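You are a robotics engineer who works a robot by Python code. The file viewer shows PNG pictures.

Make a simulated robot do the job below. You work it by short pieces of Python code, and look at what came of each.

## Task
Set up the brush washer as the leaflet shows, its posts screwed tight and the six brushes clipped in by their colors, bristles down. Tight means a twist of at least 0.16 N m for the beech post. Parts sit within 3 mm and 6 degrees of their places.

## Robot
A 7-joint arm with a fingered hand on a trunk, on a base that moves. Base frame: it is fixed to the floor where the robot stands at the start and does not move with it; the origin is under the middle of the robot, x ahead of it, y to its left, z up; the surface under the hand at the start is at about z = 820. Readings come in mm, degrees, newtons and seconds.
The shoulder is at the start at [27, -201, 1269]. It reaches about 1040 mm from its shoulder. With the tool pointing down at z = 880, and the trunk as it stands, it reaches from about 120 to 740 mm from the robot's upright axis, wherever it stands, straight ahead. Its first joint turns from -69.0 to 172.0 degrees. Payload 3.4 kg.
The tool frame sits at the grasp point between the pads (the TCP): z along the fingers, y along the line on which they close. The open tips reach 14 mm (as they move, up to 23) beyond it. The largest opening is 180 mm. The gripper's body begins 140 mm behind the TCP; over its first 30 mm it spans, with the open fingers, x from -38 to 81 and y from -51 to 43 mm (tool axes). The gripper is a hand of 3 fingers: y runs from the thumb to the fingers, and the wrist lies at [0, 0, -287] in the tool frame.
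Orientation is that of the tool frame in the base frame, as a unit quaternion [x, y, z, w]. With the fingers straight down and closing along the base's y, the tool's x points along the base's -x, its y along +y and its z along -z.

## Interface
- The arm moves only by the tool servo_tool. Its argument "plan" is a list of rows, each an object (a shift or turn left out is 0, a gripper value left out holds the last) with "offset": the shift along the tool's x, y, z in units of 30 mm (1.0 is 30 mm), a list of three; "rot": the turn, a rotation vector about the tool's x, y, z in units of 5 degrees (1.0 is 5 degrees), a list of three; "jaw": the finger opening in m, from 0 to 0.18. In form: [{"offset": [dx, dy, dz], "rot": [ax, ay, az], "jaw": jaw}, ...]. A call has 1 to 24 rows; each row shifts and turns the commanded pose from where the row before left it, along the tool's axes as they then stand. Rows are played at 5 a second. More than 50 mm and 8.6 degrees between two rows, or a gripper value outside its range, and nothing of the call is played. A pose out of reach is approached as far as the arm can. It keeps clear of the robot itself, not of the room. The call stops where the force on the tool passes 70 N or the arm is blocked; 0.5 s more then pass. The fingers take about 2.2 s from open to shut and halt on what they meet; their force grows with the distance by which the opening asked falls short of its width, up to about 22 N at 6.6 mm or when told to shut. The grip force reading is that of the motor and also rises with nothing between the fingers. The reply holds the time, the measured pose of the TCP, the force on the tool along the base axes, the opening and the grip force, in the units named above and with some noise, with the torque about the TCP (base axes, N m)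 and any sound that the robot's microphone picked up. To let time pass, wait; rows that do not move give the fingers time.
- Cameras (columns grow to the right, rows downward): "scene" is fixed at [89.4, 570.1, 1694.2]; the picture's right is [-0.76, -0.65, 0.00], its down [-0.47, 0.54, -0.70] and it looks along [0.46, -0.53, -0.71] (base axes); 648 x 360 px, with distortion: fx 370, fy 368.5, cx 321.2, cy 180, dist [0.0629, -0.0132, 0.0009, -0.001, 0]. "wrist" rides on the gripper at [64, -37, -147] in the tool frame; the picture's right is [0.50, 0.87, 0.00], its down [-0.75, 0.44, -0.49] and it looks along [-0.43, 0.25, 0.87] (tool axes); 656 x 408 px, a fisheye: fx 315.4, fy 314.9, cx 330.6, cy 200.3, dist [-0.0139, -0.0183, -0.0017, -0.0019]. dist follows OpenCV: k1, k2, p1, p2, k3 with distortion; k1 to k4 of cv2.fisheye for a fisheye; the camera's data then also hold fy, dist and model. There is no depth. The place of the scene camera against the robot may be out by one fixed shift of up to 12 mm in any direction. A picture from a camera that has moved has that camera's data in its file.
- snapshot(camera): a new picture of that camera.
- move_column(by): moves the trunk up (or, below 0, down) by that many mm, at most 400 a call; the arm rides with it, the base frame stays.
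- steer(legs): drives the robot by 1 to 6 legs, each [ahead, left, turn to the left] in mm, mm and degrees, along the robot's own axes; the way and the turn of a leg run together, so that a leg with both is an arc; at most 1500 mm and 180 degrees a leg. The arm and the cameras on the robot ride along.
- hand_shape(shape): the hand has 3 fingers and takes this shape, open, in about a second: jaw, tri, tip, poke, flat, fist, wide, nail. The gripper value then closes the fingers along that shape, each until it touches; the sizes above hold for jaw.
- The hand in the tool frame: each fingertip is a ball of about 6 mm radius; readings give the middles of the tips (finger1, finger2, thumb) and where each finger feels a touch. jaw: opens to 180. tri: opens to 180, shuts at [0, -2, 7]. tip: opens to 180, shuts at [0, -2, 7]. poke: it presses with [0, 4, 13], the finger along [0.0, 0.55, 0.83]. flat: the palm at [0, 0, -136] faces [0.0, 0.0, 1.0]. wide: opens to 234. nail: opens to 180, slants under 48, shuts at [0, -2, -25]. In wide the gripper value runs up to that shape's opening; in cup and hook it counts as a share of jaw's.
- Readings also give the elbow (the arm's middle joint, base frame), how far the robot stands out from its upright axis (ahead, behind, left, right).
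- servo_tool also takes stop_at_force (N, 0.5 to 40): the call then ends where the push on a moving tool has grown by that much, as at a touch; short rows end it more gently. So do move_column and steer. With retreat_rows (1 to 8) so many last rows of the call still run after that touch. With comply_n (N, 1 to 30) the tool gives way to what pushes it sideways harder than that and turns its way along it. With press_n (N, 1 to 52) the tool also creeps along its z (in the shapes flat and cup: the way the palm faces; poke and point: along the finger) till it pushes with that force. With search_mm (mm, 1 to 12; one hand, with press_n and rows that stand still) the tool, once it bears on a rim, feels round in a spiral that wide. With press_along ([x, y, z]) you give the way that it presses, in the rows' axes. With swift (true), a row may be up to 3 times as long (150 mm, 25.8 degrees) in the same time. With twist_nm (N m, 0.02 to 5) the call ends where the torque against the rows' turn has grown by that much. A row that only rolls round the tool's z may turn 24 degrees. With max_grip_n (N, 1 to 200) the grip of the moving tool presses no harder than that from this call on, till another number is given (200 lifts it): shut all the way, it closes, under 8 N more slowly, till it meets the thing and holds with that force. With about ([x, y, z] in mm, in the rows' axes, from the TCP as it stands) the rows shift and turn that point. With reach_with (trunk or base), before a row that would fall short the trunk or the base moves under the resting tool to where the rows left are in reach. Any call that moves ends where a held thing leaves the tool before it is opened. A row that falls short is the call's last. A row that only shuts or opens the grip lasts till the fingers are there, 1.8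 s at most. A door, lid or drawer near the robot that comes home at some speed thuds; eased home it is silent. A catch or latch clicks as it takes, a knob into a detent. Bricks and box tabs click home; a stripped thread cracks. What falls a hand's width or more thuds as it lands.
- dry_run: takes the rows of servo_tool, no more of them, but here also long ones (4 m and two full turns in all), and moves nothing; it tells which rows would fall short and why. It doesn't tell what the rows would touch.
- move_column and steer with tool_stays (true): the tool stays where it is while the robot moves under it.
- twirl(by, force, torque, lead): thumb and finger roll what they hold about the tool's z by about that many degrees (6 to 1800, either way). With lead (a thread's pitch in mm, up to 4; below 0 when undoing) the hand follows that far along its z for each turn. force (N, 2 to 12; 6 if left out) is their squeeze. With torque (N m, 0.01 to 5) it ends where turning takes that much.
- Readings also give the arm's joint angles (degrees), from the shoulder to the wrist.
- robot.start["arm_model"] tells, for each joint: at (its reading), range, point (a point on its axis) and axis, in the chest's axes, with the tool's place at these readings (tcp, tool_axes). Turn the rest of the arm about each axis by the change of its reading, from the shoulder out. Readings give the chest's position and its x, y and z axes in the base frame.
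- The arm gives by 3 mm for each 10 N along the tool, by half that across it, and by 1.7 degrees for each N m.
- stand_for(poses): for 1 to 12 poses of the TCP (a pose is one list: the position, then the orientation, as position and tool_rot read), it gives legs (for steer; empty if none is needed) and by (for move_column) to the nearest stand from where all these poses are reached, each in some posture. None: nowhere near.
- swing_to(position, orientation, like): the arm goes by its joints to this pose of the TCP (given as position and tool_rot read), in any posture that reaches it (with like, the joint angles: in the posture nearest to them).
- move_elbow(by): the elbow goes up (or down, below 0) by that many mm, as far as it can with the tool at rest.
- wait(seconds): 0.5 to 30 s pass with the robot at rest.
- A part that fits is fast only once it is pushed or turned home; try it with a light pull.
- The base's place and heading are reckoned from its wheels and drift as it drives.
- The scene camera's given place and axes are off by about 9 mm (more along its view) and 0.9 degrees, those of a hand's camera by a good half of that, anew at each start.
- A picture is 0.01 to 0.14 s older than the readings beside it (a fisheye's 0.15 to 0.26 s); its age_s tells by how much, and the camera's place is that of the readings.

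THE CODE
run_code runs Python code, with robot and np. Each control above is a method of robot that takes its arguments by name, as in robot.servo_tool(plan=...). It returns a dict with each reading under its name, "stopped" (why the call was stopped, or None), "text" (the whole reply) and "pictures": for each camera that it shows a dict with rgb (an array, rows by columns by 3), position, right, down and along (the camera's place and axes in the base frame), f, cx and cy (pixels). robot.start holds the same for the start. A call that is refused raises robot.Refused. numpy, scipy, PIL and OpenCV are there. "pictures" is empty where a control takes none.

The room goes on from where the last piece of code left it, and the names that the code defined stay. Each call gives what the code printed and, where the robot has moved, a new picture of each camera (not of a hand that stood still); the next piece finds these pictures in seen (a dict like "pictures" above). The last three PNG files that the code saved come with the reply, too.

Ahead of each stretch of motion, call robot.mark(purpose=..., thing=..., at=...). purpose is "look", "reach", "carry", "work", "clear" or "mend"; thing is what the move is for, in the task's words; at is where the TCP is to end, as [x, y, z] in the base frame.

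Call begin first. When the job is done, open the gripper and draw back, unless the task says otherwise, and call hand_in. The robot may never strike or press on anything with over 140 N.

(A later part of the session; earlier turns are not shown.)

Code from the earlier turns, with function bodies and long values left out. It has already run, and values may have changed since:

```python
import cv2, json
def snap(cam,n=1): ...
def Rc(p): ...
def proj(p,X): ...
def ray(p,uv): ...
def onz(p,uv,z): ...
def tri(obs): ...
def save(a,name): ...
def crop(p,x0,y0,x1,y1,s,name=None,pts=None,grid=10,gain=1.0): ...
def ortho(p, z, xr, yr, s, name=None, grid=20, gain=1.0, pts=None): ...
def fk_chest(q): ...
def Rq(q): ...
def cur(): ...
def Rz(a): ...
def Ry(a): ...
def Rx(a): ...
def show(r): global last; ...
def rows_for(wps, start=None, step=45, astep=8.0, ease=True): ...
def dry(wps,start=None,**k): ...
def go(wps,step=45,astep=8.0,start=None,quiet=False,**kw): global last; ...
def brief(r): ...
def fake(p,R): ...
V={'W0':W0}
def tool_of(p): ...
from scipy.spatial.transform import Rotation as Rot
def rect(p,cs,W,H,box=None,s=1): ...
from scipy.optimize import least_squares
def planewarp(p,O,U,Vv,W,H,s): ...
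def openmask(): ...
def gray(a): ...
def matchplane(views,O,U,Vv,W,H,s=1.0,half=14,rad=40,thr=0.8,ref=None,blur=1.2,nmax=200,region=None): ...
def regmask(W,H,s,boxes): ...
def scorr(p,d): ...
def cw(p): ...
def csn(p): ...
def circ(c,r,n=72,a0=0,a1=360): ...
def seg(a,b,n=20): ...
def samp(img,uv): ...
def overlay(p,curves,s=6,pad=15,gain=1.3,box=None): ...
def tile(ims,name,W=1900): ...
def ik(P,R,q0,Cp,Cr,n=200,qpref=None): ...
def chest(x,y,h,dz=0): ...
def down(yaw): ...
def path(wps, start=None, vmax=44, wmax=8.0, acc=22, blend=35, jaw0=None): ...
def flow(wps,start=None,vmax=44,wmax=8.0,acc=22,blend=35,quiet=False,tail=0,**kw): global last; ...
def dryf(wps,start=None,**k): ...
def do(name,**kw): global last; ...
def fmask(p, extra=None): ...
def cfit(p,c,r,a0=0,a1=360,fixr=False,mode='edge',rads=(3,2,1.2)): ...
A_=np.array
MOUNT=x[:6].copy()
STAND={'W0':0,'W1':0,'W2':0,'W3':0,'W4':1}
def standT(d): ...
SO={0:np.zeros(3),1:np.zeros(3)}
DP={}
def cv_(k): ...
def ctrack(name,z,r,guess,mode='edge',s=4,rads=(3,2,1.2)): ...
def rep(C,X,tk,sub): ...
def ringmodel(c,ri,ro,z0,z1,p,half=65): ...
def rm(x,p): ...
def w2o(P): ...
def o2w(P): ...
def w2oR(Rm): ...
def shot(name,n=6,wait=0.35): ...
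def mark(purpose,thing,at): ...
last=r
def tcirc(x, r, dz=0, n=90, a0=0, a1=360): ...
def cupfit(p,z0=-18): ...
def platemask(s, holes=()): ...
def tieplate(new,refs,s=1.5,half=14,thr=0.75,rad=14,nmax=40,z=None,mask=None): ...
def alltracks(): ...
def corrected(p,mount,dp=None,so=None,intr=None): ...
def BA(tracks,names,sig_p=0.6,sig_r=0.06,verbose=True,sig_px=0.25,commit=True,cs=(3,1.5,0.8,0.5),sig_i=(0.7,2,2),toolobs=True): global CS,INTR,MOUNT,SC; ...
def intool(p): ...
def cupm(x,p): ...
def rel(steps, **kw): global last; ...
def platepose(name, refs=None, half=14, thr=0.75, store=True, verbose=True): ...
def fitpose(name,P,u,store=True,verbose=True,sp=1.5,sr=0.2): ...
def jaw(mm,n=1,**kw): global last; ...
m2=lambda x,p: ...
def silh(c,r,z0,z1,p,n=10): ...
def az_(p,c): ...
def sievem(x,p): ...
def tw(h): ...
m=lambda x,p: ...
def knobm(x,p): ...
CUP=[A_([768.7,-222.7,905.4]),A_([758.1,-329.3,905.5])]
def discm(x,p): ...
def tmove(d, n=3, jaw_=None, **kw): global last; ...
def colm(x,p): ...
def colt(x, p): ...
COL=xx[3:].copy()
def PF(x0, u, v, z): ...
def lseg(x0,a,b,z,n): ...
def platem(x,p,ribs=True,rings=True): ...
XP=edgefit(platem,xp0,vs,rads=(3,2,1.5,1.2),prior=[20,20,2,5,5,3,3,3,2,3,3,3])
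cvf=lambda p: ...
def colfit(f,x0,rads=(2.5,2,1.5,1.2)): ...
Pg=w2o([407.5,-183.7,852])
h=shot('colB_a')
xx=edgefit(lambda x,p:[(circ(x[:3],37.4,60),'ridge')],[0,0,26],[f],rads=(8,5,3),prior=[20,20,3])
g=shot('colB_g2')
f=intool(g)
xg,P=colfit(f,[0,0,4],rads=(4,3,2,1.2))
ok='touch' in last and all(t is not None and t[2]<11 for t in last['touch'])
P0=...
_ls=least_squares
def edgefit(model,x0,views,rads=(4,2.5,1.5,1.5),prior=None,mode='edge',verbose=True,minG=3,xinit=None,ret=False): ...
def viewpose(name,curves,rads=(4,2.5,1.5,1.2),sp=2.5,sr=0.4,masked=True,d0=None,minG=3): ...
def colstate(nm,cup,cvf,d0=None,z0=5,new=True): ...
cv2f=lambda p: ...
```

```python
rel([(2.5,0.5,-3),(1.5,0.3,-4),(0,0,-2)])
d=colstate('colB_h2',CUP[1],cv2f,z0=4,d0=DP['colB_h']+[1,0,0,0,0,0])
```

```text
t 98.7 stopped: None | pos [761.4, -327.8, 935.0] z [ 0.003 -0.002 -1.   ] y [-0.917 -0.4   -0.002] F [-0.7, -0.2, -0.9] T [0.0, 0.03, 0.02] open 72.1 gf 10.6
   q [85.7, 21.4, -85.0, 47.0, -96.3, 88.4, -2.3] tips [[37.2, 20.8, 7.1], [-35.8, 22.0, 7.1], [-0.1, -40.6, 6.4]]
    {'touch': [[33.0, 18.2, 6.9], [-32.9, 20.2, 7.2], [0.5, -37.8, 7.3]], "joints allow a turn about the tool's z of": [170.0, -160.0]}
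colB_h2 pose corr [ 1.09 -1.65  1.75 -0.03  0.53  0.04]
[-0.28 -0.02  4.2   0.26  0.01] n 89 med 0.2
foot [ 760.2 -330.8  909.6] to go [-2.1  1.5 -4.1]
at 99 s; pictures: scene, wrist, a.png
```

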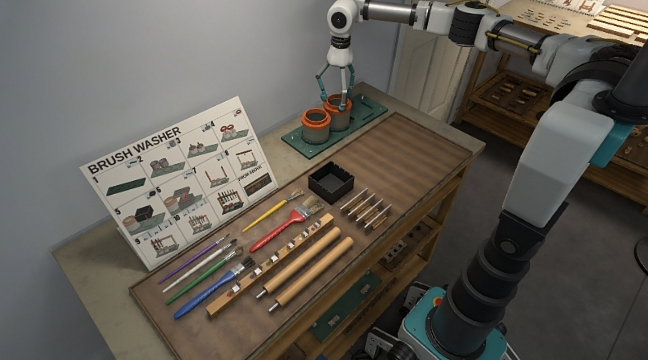

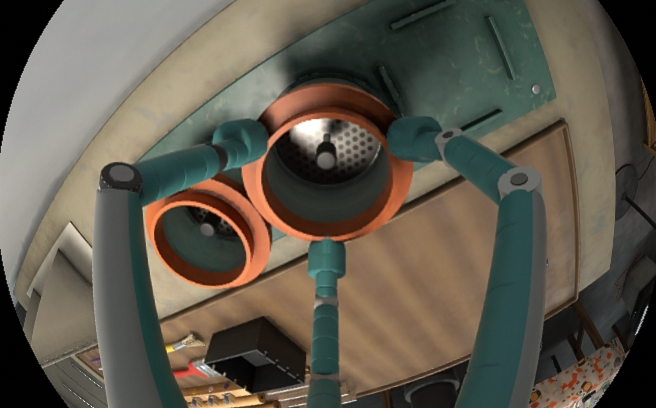

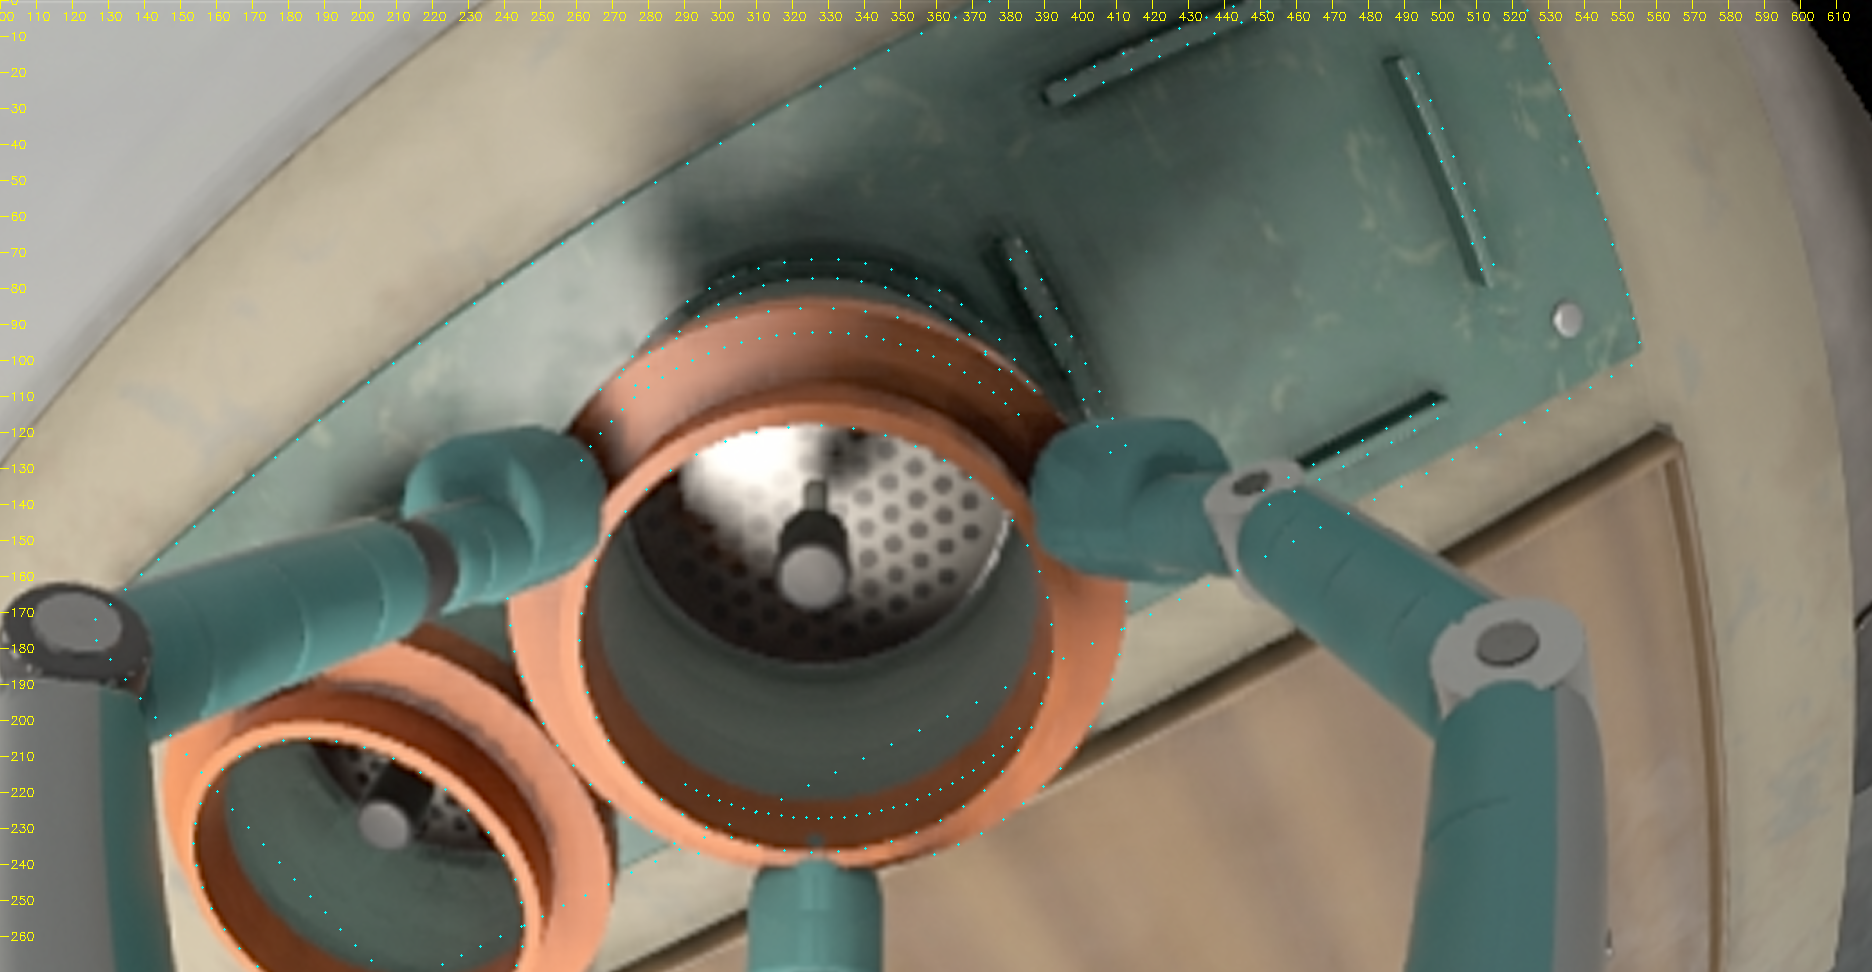

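```python
for nm,uv in (('colB_h',[320,146.5]),('colB_h2',[325.5,160.3])):
    p=cv_(nm); pp=dict(p); pp.pop('mask'); c=onz(p,uv,898)[0]
    print(nm,edgefit(lambda x,p:[circ((x[0],x[1],898),6.3,16)],c[:2],[pp],rads=(2,1.2),verbose=False).round(1), tool_of(V[nm])[0].round(1), V[nm]['tool'][0], V[nm]['odo'],V[nm]['rd']['chest position'])
# is the picture still settling?
a=snap('wrist',4); b=V['colB_h2']
g0=b['rgb'].mean(2).astype(np.uint8); g1=a['rgb'].mean(2).astype(np.uint8)
pts=np.float32([[535,88],[565,120],[490,18],[392,27],[207,229]]).reshape(-1,1,2)
print((cv2.calcOpticalFlowPyrLK(g0,g1,pts,None)[0]-pts).round(2).reshape(-1,2).tolist())
```

```text
colB_h [ 759.6 -330.5] [ 757.3 -327.7  944.3] [ 756.4 -327.4  944.8] [65.4, -144.3, -4.0] [76.7, -150.5, 1272.1]
colB_h2 [ 759.7 -330.3] [ 760.8 -327.   935.1] [ 761.4 -327.8  935. ] [65.4, -144.3, -4.0] [76.7, -150.5, 1272.1]
[[-0.0, 0.0], [-0.05000000074505806, 0.029999999329447746], [0.0, 0.029999999329447746], [0.0, -0.009999999776482582], [0.0, -0.009999999776482582]]
at 99 s; pictures: none, as the robot has not moved
```

```python
rel([(-2.0,1.3,-1.0),(0,0,-1)])
d=colstate('colB_h3',CUP[1],cv2f,z0=4,d0=DP['colB_h2'])
lat=d[:2] if np.linalg.norm(d[:2])>0.5 else np.zeros(2)
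if np.linalg.norm(lat)<2:
    r=rel([(lat[0],lat[1],0),(0,0,-1.5)]+[(0,0,-2.5)]*3+[(0,0,-2)]*3,stop_at_force=4)
    d=colstate('colB_s',CUP[1],cv2f,z0=4,d0=DP['colB_h3'])
```

```text
t 99.5 stopped: None | pos [759.8, -326.4, 934.6] z [ 0.003 -0.002 -1.   ] y [-0.917 -0.4   -0.002] F [0.6, 0.2, 0.2] T [0.0, 0.03, -0.03] open 72.1 gf 10.0
   q [85.5, 21.5, -85.0, 47.4, -96.3, 88.2, -2.0] tips [[37.2, 20.8, 7.1], [-35.8, 22.0, 7.1], [-0.1, -40.6, 6.4]]
    {'touch': [[33.7, 18.9, 6.7], [-33.4, 20.3, 6.6], [-0.6, -37.9, 7.2]], "joints allow a turn about the tool's z of": [170.0, -160.0]}
colB_h3 pose corr [ 2.4  -0.11 -0.09  0.04  0.41  0.14]
[-0.2   0.01  4.11  0.37 -0.13] n 91 med 0.2
foot [ 759.5 -330.   906.8] to go [-1.4  0.7 -1.3]
t 101.5 stopped: stopped in row 7: the force on the tool changed by as much as was asked; the commanded pose now lies on the row's line, as far along as the tool got | pos [759.0, -325.0, 926.6] z [ 0.003 -0.002 -1.   ] y [-0.917 -0.4   -0.002] F [0.7, 0.3, 3.0] T [-0.04, 0.03, -0.03] open 72.1 gf 11.2
   q [85.0, 21.5, -85.1, 47.5, -96.5, 87.7, -1.8] tips [[37.2, 20.8, 7.1], [-35.8, 22.0, 7.1], [0.3, -42.5, 7.2]]
    {'touch': [[33.7, 19.4, 6.8], [-33.0, 20.1, 7.1], [0.0, -38.2, 7.2]], "joints allow a turn about the tool's z of": [170.0, -170.0], 'heard': 'snap', 'stopped in row 7': "the force on the tool changed by as much as was asked; the commanded pose now lies on the row's line, as far along as the tool got"}
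colB_s pose corr [ 2.46  0.14  0.3  -0.22  0.34  0.06]
[ 0.09 -0.29  3.6   0.09 -0.27] n 84 med 0.14
foot [ 758.9 -329.3  899.6] to go [-0.8 -0.   5.9]
at 102 s; pictures: scene, wrist, a.png
```

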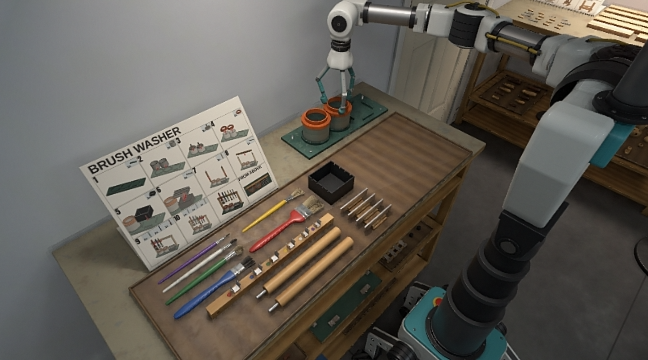

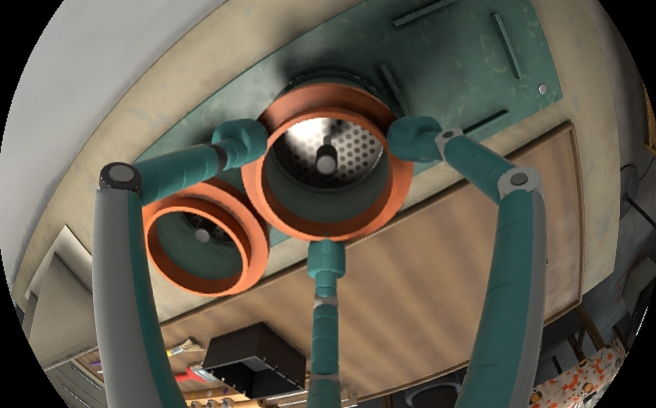

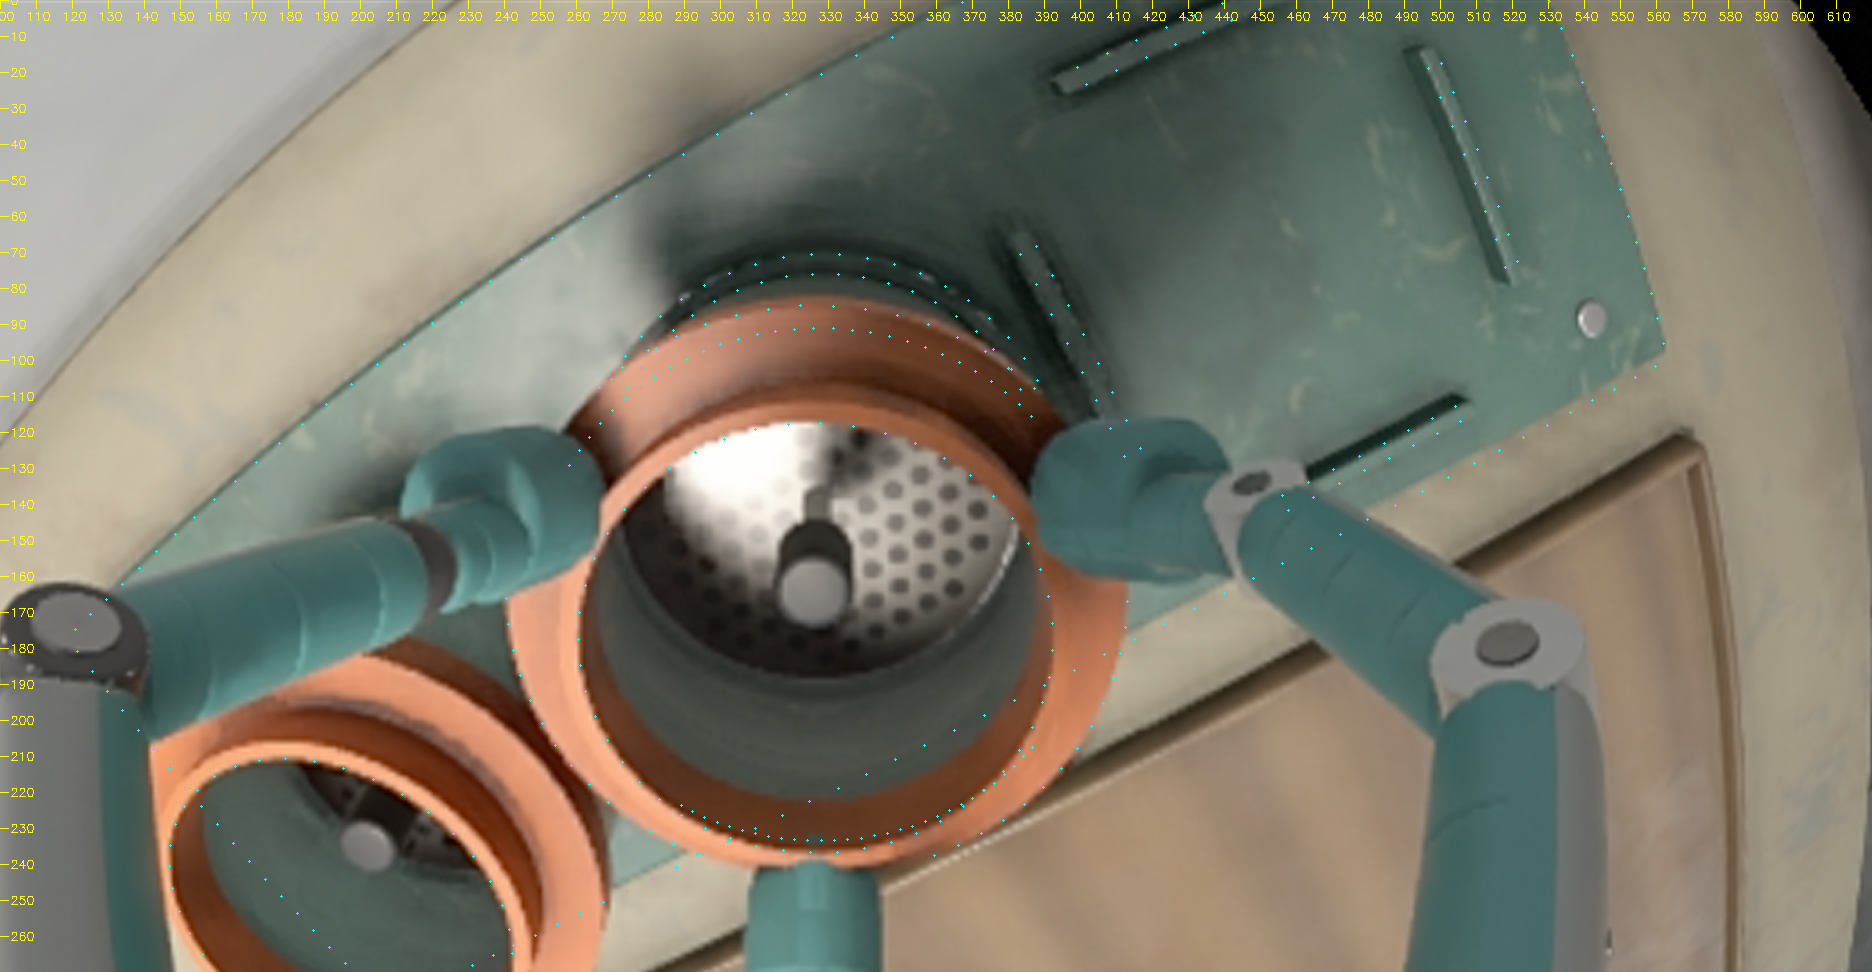

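```python
def boxm(x,p):
    x0=x[:3]; ho,hi,zt,zb=x[3:7]; hv=x[7] if len(x)>7 else 0
    out=[]
    for hh_ in (ho,hi):
        a,b=hh_,hh_+hv
        for s in (1,-1):
            out.append(lseg(x0,(s*a,-42),(s*a,42),zt,14))
            out.append(lseg(x0,(-42,s*b),(42,s*b),zt,14))
    c=p['position']; an=np.radians(x0[2]); du=(c[0]-x0[0])*np.cos(an)+(c[1]-x0[1])*np.sin(an); dv=-(c[0]-x0[0])*np.sin(an)+(c[1]-x0[1])*np.cos(an)
    su=np.sign(du); sv=np.sign(dv)
    out.append(lseg(x0,(su*ho,-42),(su*ho,42),zb if abs(du)>ho+10 else zt,14)); out.append(lseg(x0,(-42,sv*(ho+hv)),(42,sv*(ho+hv)),zb if abs(dv)>ho+10 else zt,14))
    return out
vs=[cv_(k) for k in ('W0','W1','sieveB_h','sieveA_g2','sieveB_a','colA_a','colB_a')]
xb=edgefit(boxm,[565,-62,-4.8,50,47,876,825,0],vs,rads=(5,4,3,2,1.5,1.2),prior=[20,20,3,3,3,10,5,2])
tile([overlay(v,boxm(xb,v),s=4,pad=8,gain=1.8) for v in vs],'a.png')
Pg=w2o([xb[0],xb[1],872])
dryf([(cur()[0]+[0,0,50],None),(Pg+[0,0,60],down(-5)),(Pg,None)])
dryf([(cur()[0]+[0,0,50],None),(w2o([747,-440,880]),down(-5))])
```

```text
[ 5.6785e+02 -6.4610e+01 -4.4000e+00  4.8920e+01  4.8820e+01  8.7514e+02
  8.1926e+02 -6.9000e-01] n 507 med 0.32
19 rows; every row is in reach
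17 rows; every row is in reach
at 102 s; pictures: scene, wrist, a.png
```

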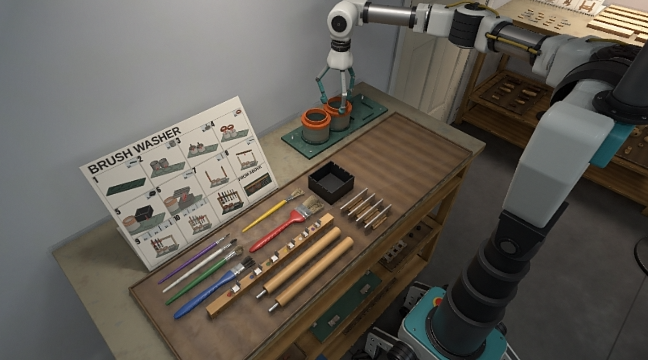

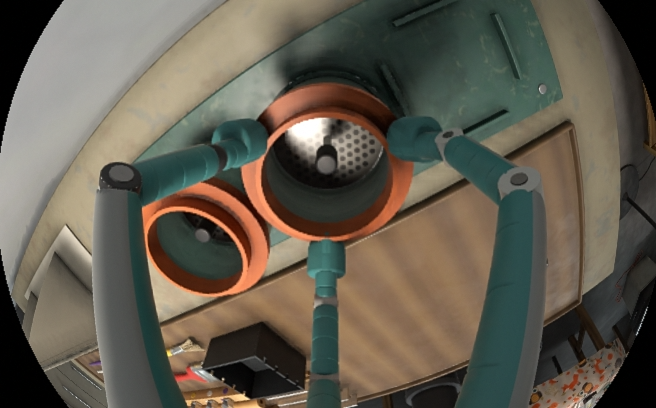

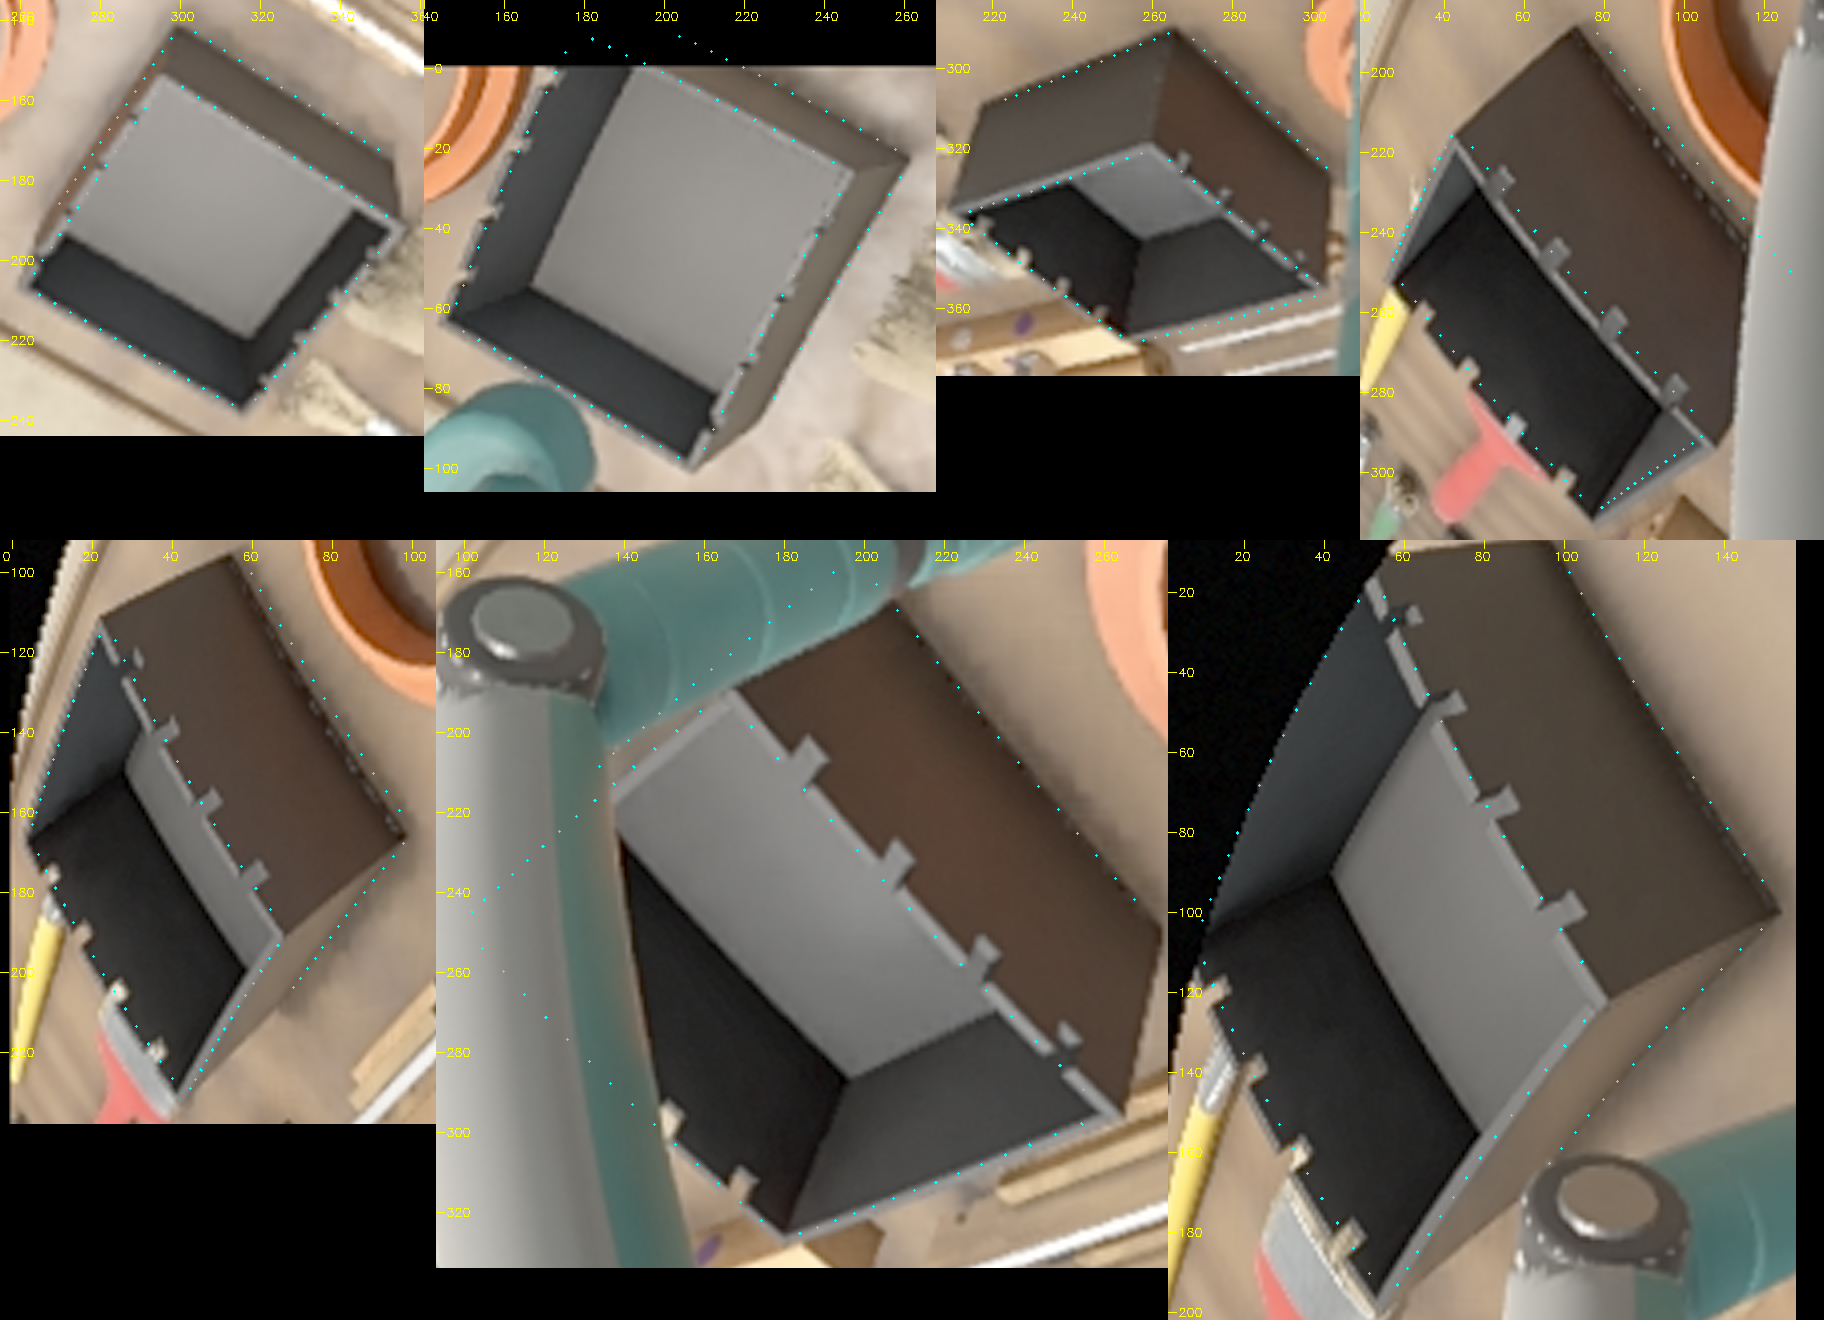

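```python
P0=cur()[0]
mark('clear','collar',P0+[0,0,40])
jaw(90)
Rb=down(-4.4-SO[1][2]); Pg=w2o([567.8,-64.6,869])+Rb@A_([0,8.4,0])
mark('reach','box',Pg)
flow([(P0+[0,0,45],None,90),(Pg+[25,-35,95],Rb,134),(Pg+[0,0,65],None,134),(Pg+[0,0,38],None)],blend=25,acc=14,vmax=42)
h=shot('box_a'); hh=dict(h); hh.pop('mask')
def boxtop(x,p,ho=50,wall=3):
    out=[]
    for hh_,sg in ((ho,1),(ho-wall,-1)):
        cs_=[(hh_,-44),(hh_,44)],[(44,hh_),(-44,hh_)],[(-hh_,44),(-hh_,-44)],[(-44,-hh_),(44,-hh_)]
        for a,b in cs_: out.append(lseg(x[:3],a,b,x[3],22))
    return out
xx=edgefit(lambda x,p:boxtop(x,p,x[4],x[5]),[567.8,-64.6,-4.4,875,50,3],[h],rads=(3,2,1.5,1.2),prior=[10,10,2,3,1,.5])
crop(h,140,20,520,330,4.6,'a.png',grid=20,gain=1.6,pts=proj(h,np.vstack(boxtop(xx,h,xx[4],xx[5]))))
```

```text
t 102.8 stopped: None | pos [757.6, -324.9, 926.0] z [ 0.003 -0.002 -1.   ] y [-0.917 -0.4   -0.002] F [0.2, 0.3, -0.5] T [0.02, 0.0, 0.02] open 89.8 gf 0.0
   q [84.9, 21.5, -85.1, 47.7, -96.5, 87.6, -1.7] tips [[44.9, 25.9, 7.7], [-43.9, 25.2, 7.2], [-0.4, -50.5, 8.3]]
    {'mean force': [0.36, -0.54, 0.86], "joints allow a turn about the tool's z of": [170.0, -170.0]}
t 107.6 stopped: None | pos [569.1, -57.1, 911.6] z [-0.002  0.002 -1.   ] y [0.074 0.997 0.002] F [0.7, -0.4, 0.6] T [0.0, -0.03, -0.01] open 135.4 gf 0.1
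   q [80.1, 7.8, -85.3, 78.6, -101.4, 90.9, 160.4] tips [[63.9, 35.0, 7.9], [-63.1, 35.2, 7.2], [0.2, -72.7, 8.3]]
    {"joints allow a turn about the tool's z of": [10.0, -330.0]}
[567.86 -65.05  -4.64 875.94  50.45   2.7 ] n 152 med 0.26
at 108 s; pictures: scene, wrist, a.png
```

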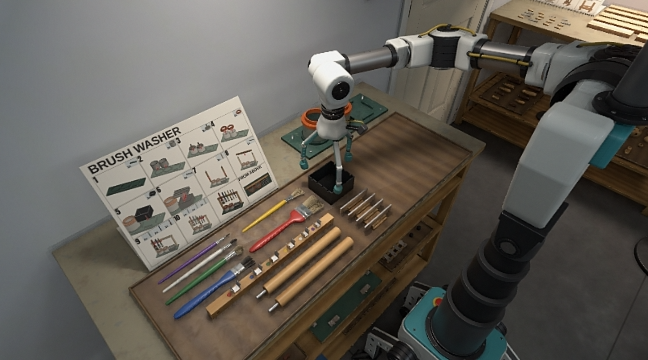

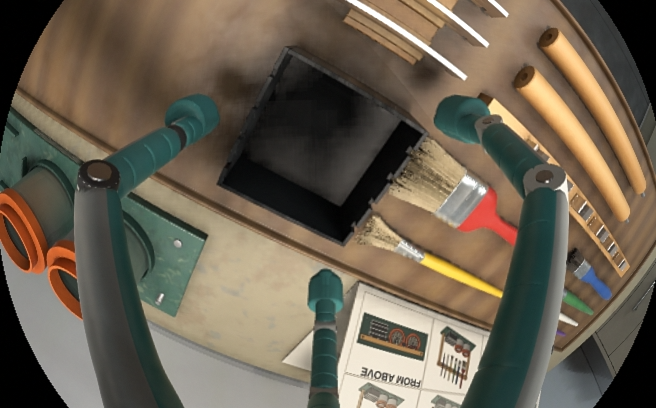

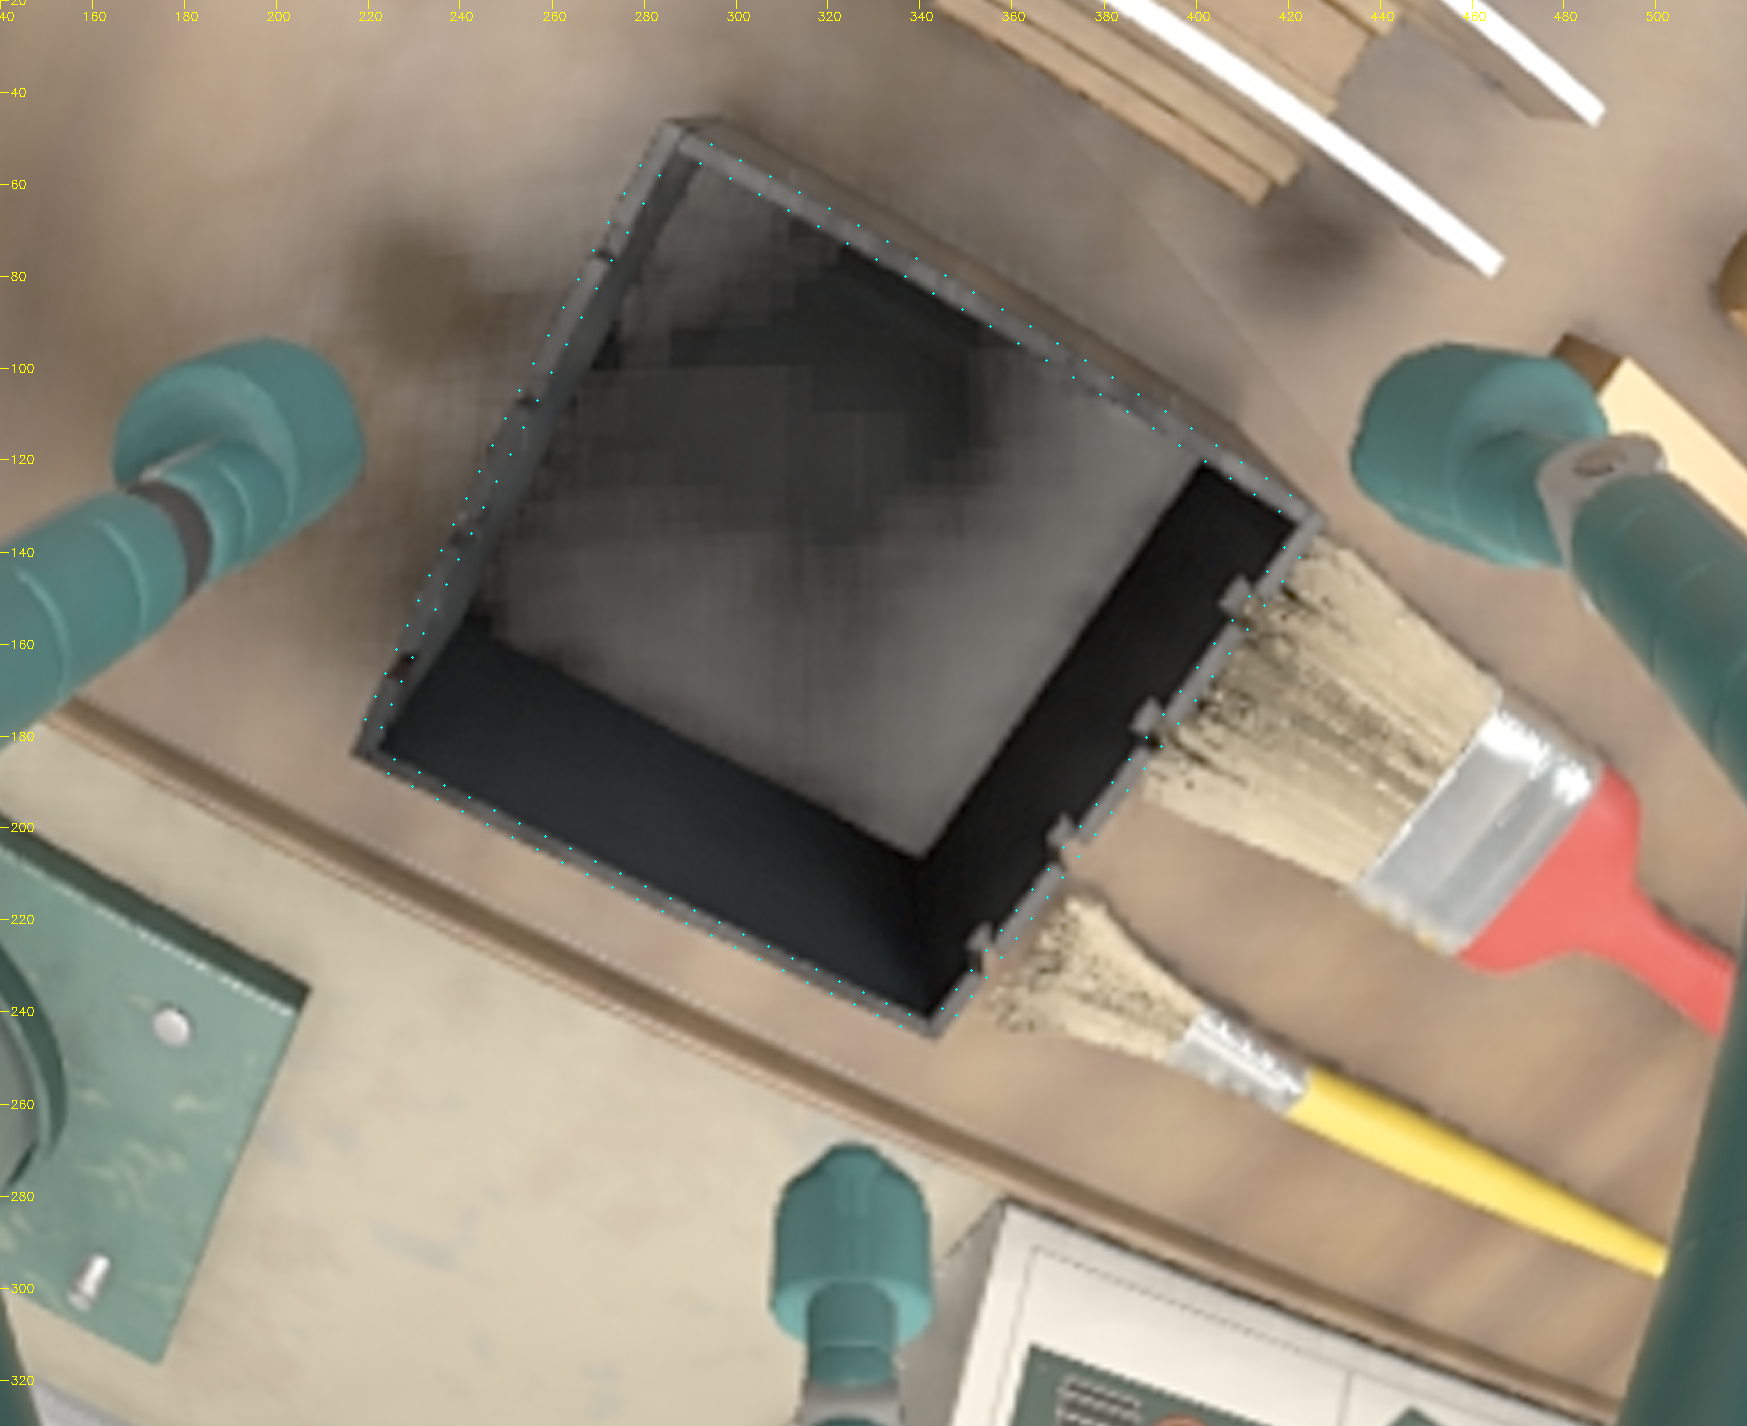

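```python
t,R=h['T']; c=R.T@(A_([xx[0],xx[1],xx[3]])-t); print(c)
tmove([c[0],c[1]+8.4,c[2]+8],5)
jaw(105,2,max_grip_n=16)
g=shot('box_g'); f=intool(g)
def boxtool(x,p,ho=50,wall=2.7):
    # box's top in the tool frame: x,y,z,yaw,tiltx,tilty
    Rm=Rot.from_rotvec(np.radians([x[4],x[5],0])).as_matrix()
    return [c@Rm.T+x[:3] for c in boxtop([0,0,x[3],0],p,ho,wall)]
ff=dict(f); ff.pop('mask')
xt=edgefit(boxtool,[0,-8.4,-9,0,0,0],[ff],rads=(6,4,3,2,1.5,1.2),prior=[5,5,3,2,.3,.3])
crop(g,100,20,540,350,4,'a.png',grid=20,gain=1.6,pts=proj(f,np.vstack(boxtool(xt,f))))
```

```text
[-1.17000644 -6.67230898 34.62324293]
t 109.8 stopped: None | pos [572.1, -53.9, 865.6] z [-0.002  0.002 -1.   ] y [0.074 0.997 0.002] F [-0.7, -1.0, 0.7] T [-0.01, -0.02, -0.02] open 135.4 gf 0.1
   q [77.0, 7.0, -87.2, 76.0, -103.9, 87.6, 159.2] tips [[63.9, 35.0, 7.9], [-63.1, 35.2, 7.2], [0.2, -72.7, 8.3]]
    {"joints allow a turn about the tool's z of": [10.0, -330.0]}
t 110.9 stopped: None | pos [572.3, -53.7, 865.6] z [-0.002  0.004 -1.   ] y [0.072 0.997 0.004] F [0.6, -0.2, 0.2] T [0.03, 0.01, 0.02] open 110.1 gf 16.3
   q [77.0, 7.0, -87.2, 76.1, -104.0, 87.5, 159.2] tips [[53.9, 30.8, 7.9], [-52.8, 30.2, 6.5], [-0.4, -61.5, 7.0]]
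    {'mean force': [-0.15, -0.14, 0.02], 'touch': [[51.4, 30.4, 7.9], [-48.6, 29.6, 7.5], [0.1, -57.3, 7.0]], "joints allow a turn about the tool's z of": [10.0, -330.0]}
[  0.97  -7.54 -11.94   1.34   0.16  -0.04] n 160 med 0.2
at 111 s; pictures: scene, wrist, a.png
```

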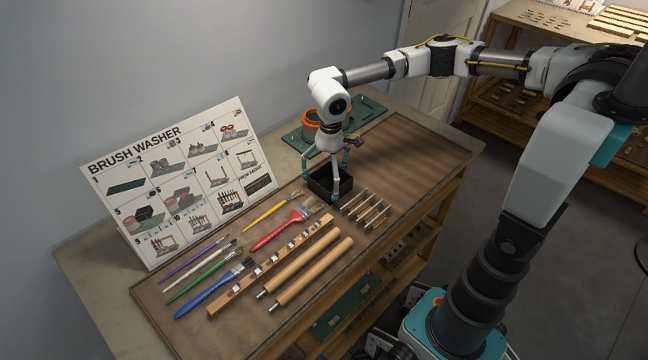

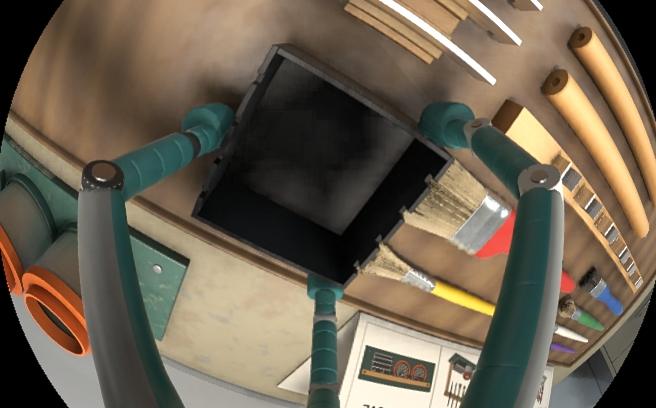

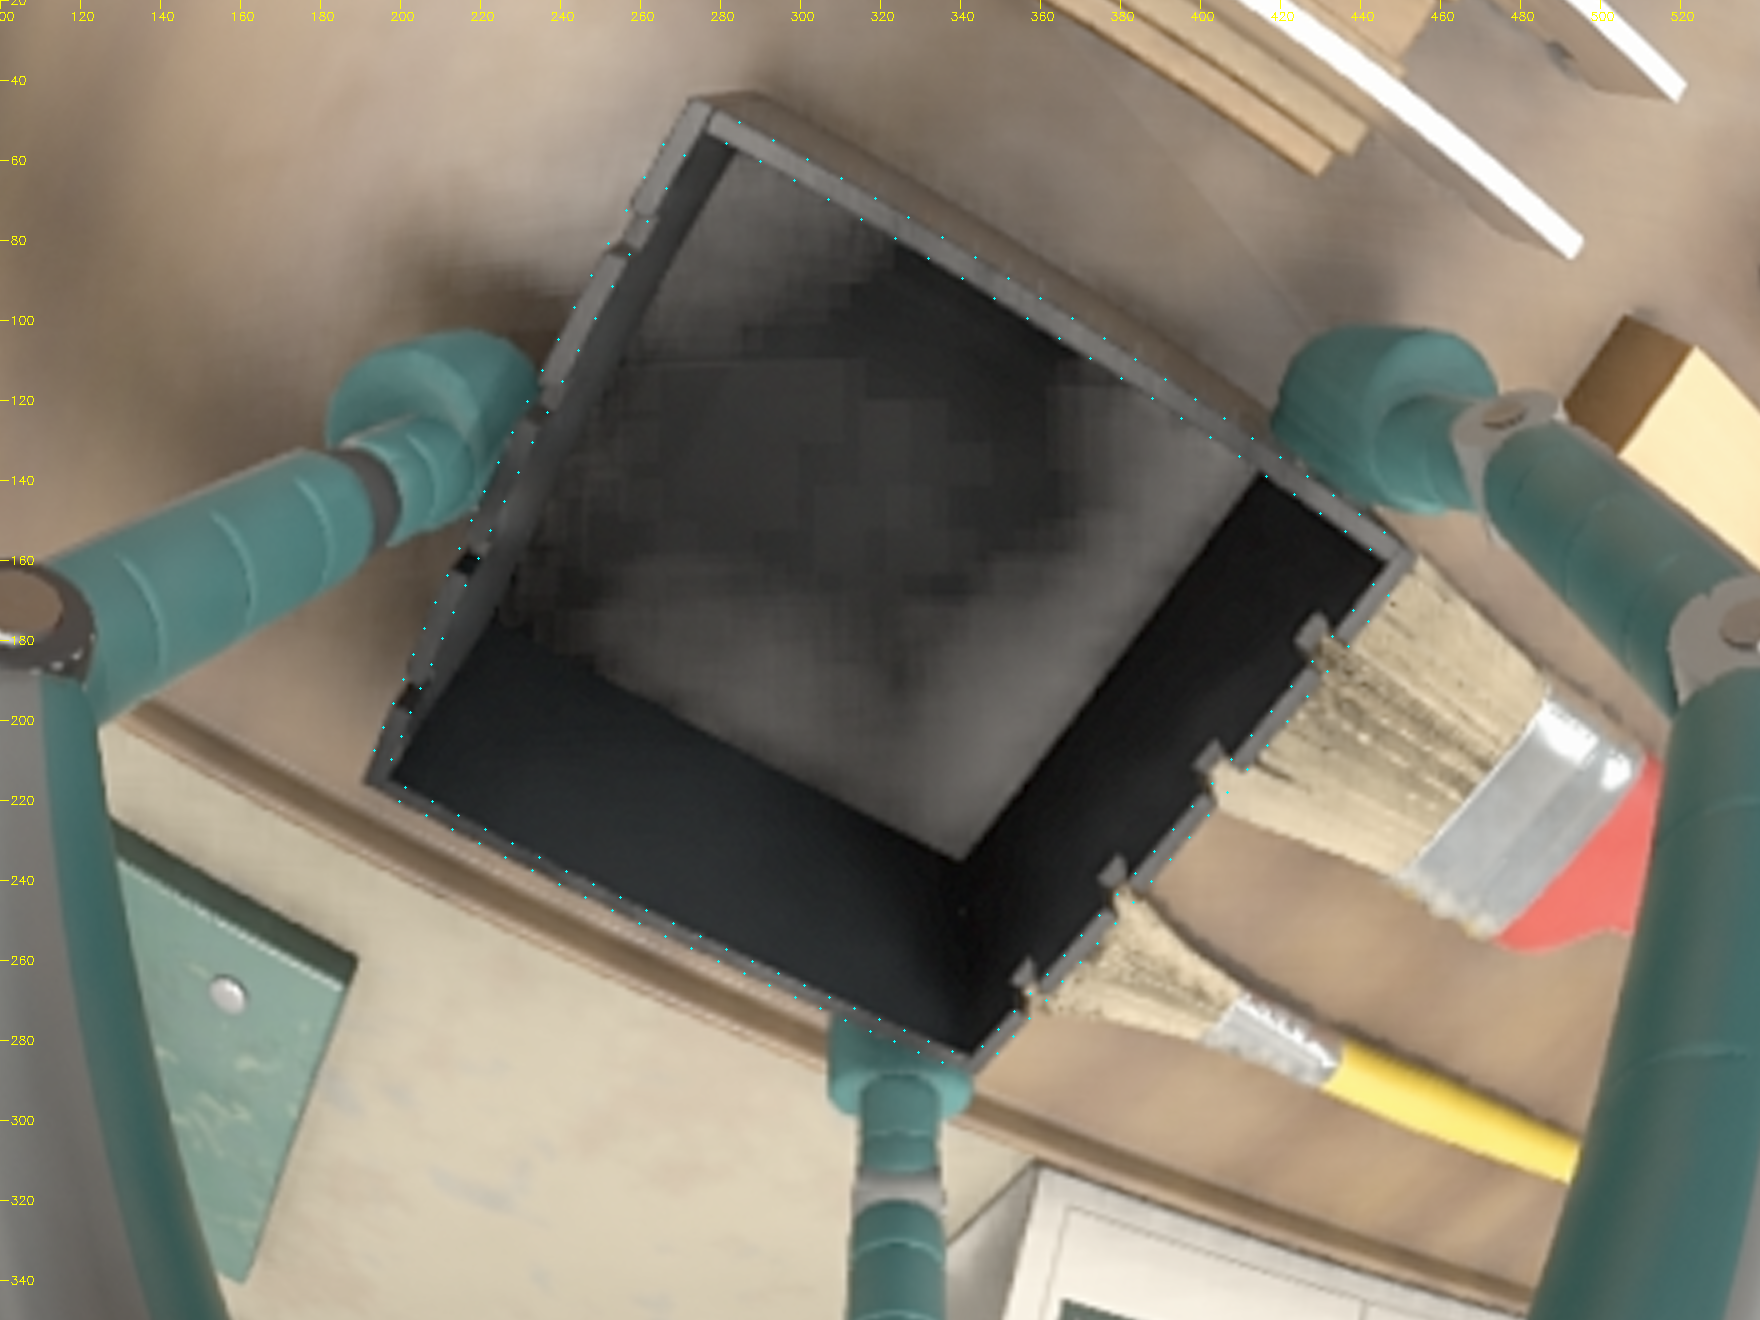

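```python
import inspect
print(cur())
print(xt, XP)
print(last['text'])
```

```text
(array([572.3, -53.7, 865.6]), array([[-0.99740419,  0.07198224, -0.00185529],
       [ 0.07197424,  0.99739818,  0.00407084],
       [ 0.0021435 ,  0.00392674, -0.99998999]]))
[  0.97246786  -7.54161361 -11.93620671   1.34234547   0.16033839
  -0.03560307] [ 760.28272286 -337.98280141   -5.6507337    74.9794819   209.40990794
   -2.92104652 -108.30051161   50.87767798  840.33164384   -3.14141405
  115.08155913    7.69153465]
time_s: 110.9
position: [572.3, -53.7, 865.6]
tool_rot: [0.036, 0.999, 0.002, -0.001]
force: [0.6, -0.2, 0.2]
mean force: [-0.15, -0.14, 0.02]
wrist_torque: [0.03, 0.01, 0.02]
opening: 110.1
gripper_force: 16.3
shape: jaw
fingertips: [[53.9, 30.8, 7.9], [-52.8, 30.2, 6.5], [-0.4, -61.5, 7.0]]
touch: [[51.4, 30.4, 7.9], [-48.6, 29.6, 7.5], [0.1, -57.3, 7.0]]
joint angles: [77.0, 7.0, -87.2, 76.1, -104.0, 87.5, 159.2]
elbow: [449.3, -386.3, 1179.4]
joints allow a turn about the tool's z of: [10.0, -330.0]
trunk travel left (down, up): [-379.0, 164.0]
robot x, y, heading: [65.4, -144.3, -4.0]
stands out: [608.0, 281.0, 270.0, 287.0]
chest position: [77.0, -147.1, 1273.0]
chest axes: [[0.9971, -0.0718, -0.0259], [0.0718, 0.9974, 0.0018], [0.0257, -0.0036, 0.9997]]
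at 111 s; pictures: none, as the robot has not moved
```

```python
sc=snap('scene',4); crop(sc,0,0,648,360,2.5,'s.png',grid=50)
w=snap('wrist',4); crop(w,0,0,656,408,2.5,'w.png',grid=50)
print(list(V.keys()))
```

```text
['W0', 'W1', 'W2', 'W3', 'W4', 'cupA_g', 'cupA_h', 'cupA_s', 'cupB_h', 'cupB_s', 'sieveA_a', 'sieveA_g', 'sieveA_g2', 'sieveA_g3', 'sieveA_h', 'sieveA_s', 'sieveB_a', 'sieveB_g', 'sieveB_h', 'sieveB_s', 'colA_a', 'colA_g', 'colA_g2', 'colA_g3', 'colA_g4', 'colA_h', 'colA_s', 'colA_h2', 'colA_s2', 'colA_s3', 'colB_a', 'colB_g', 'colB_g2', 'colB_h', 'colB_h2', 'colB_h3', 'colB_s', 'box_a', 'box_g']
at 111 s; pictures: s.png, w.png
```

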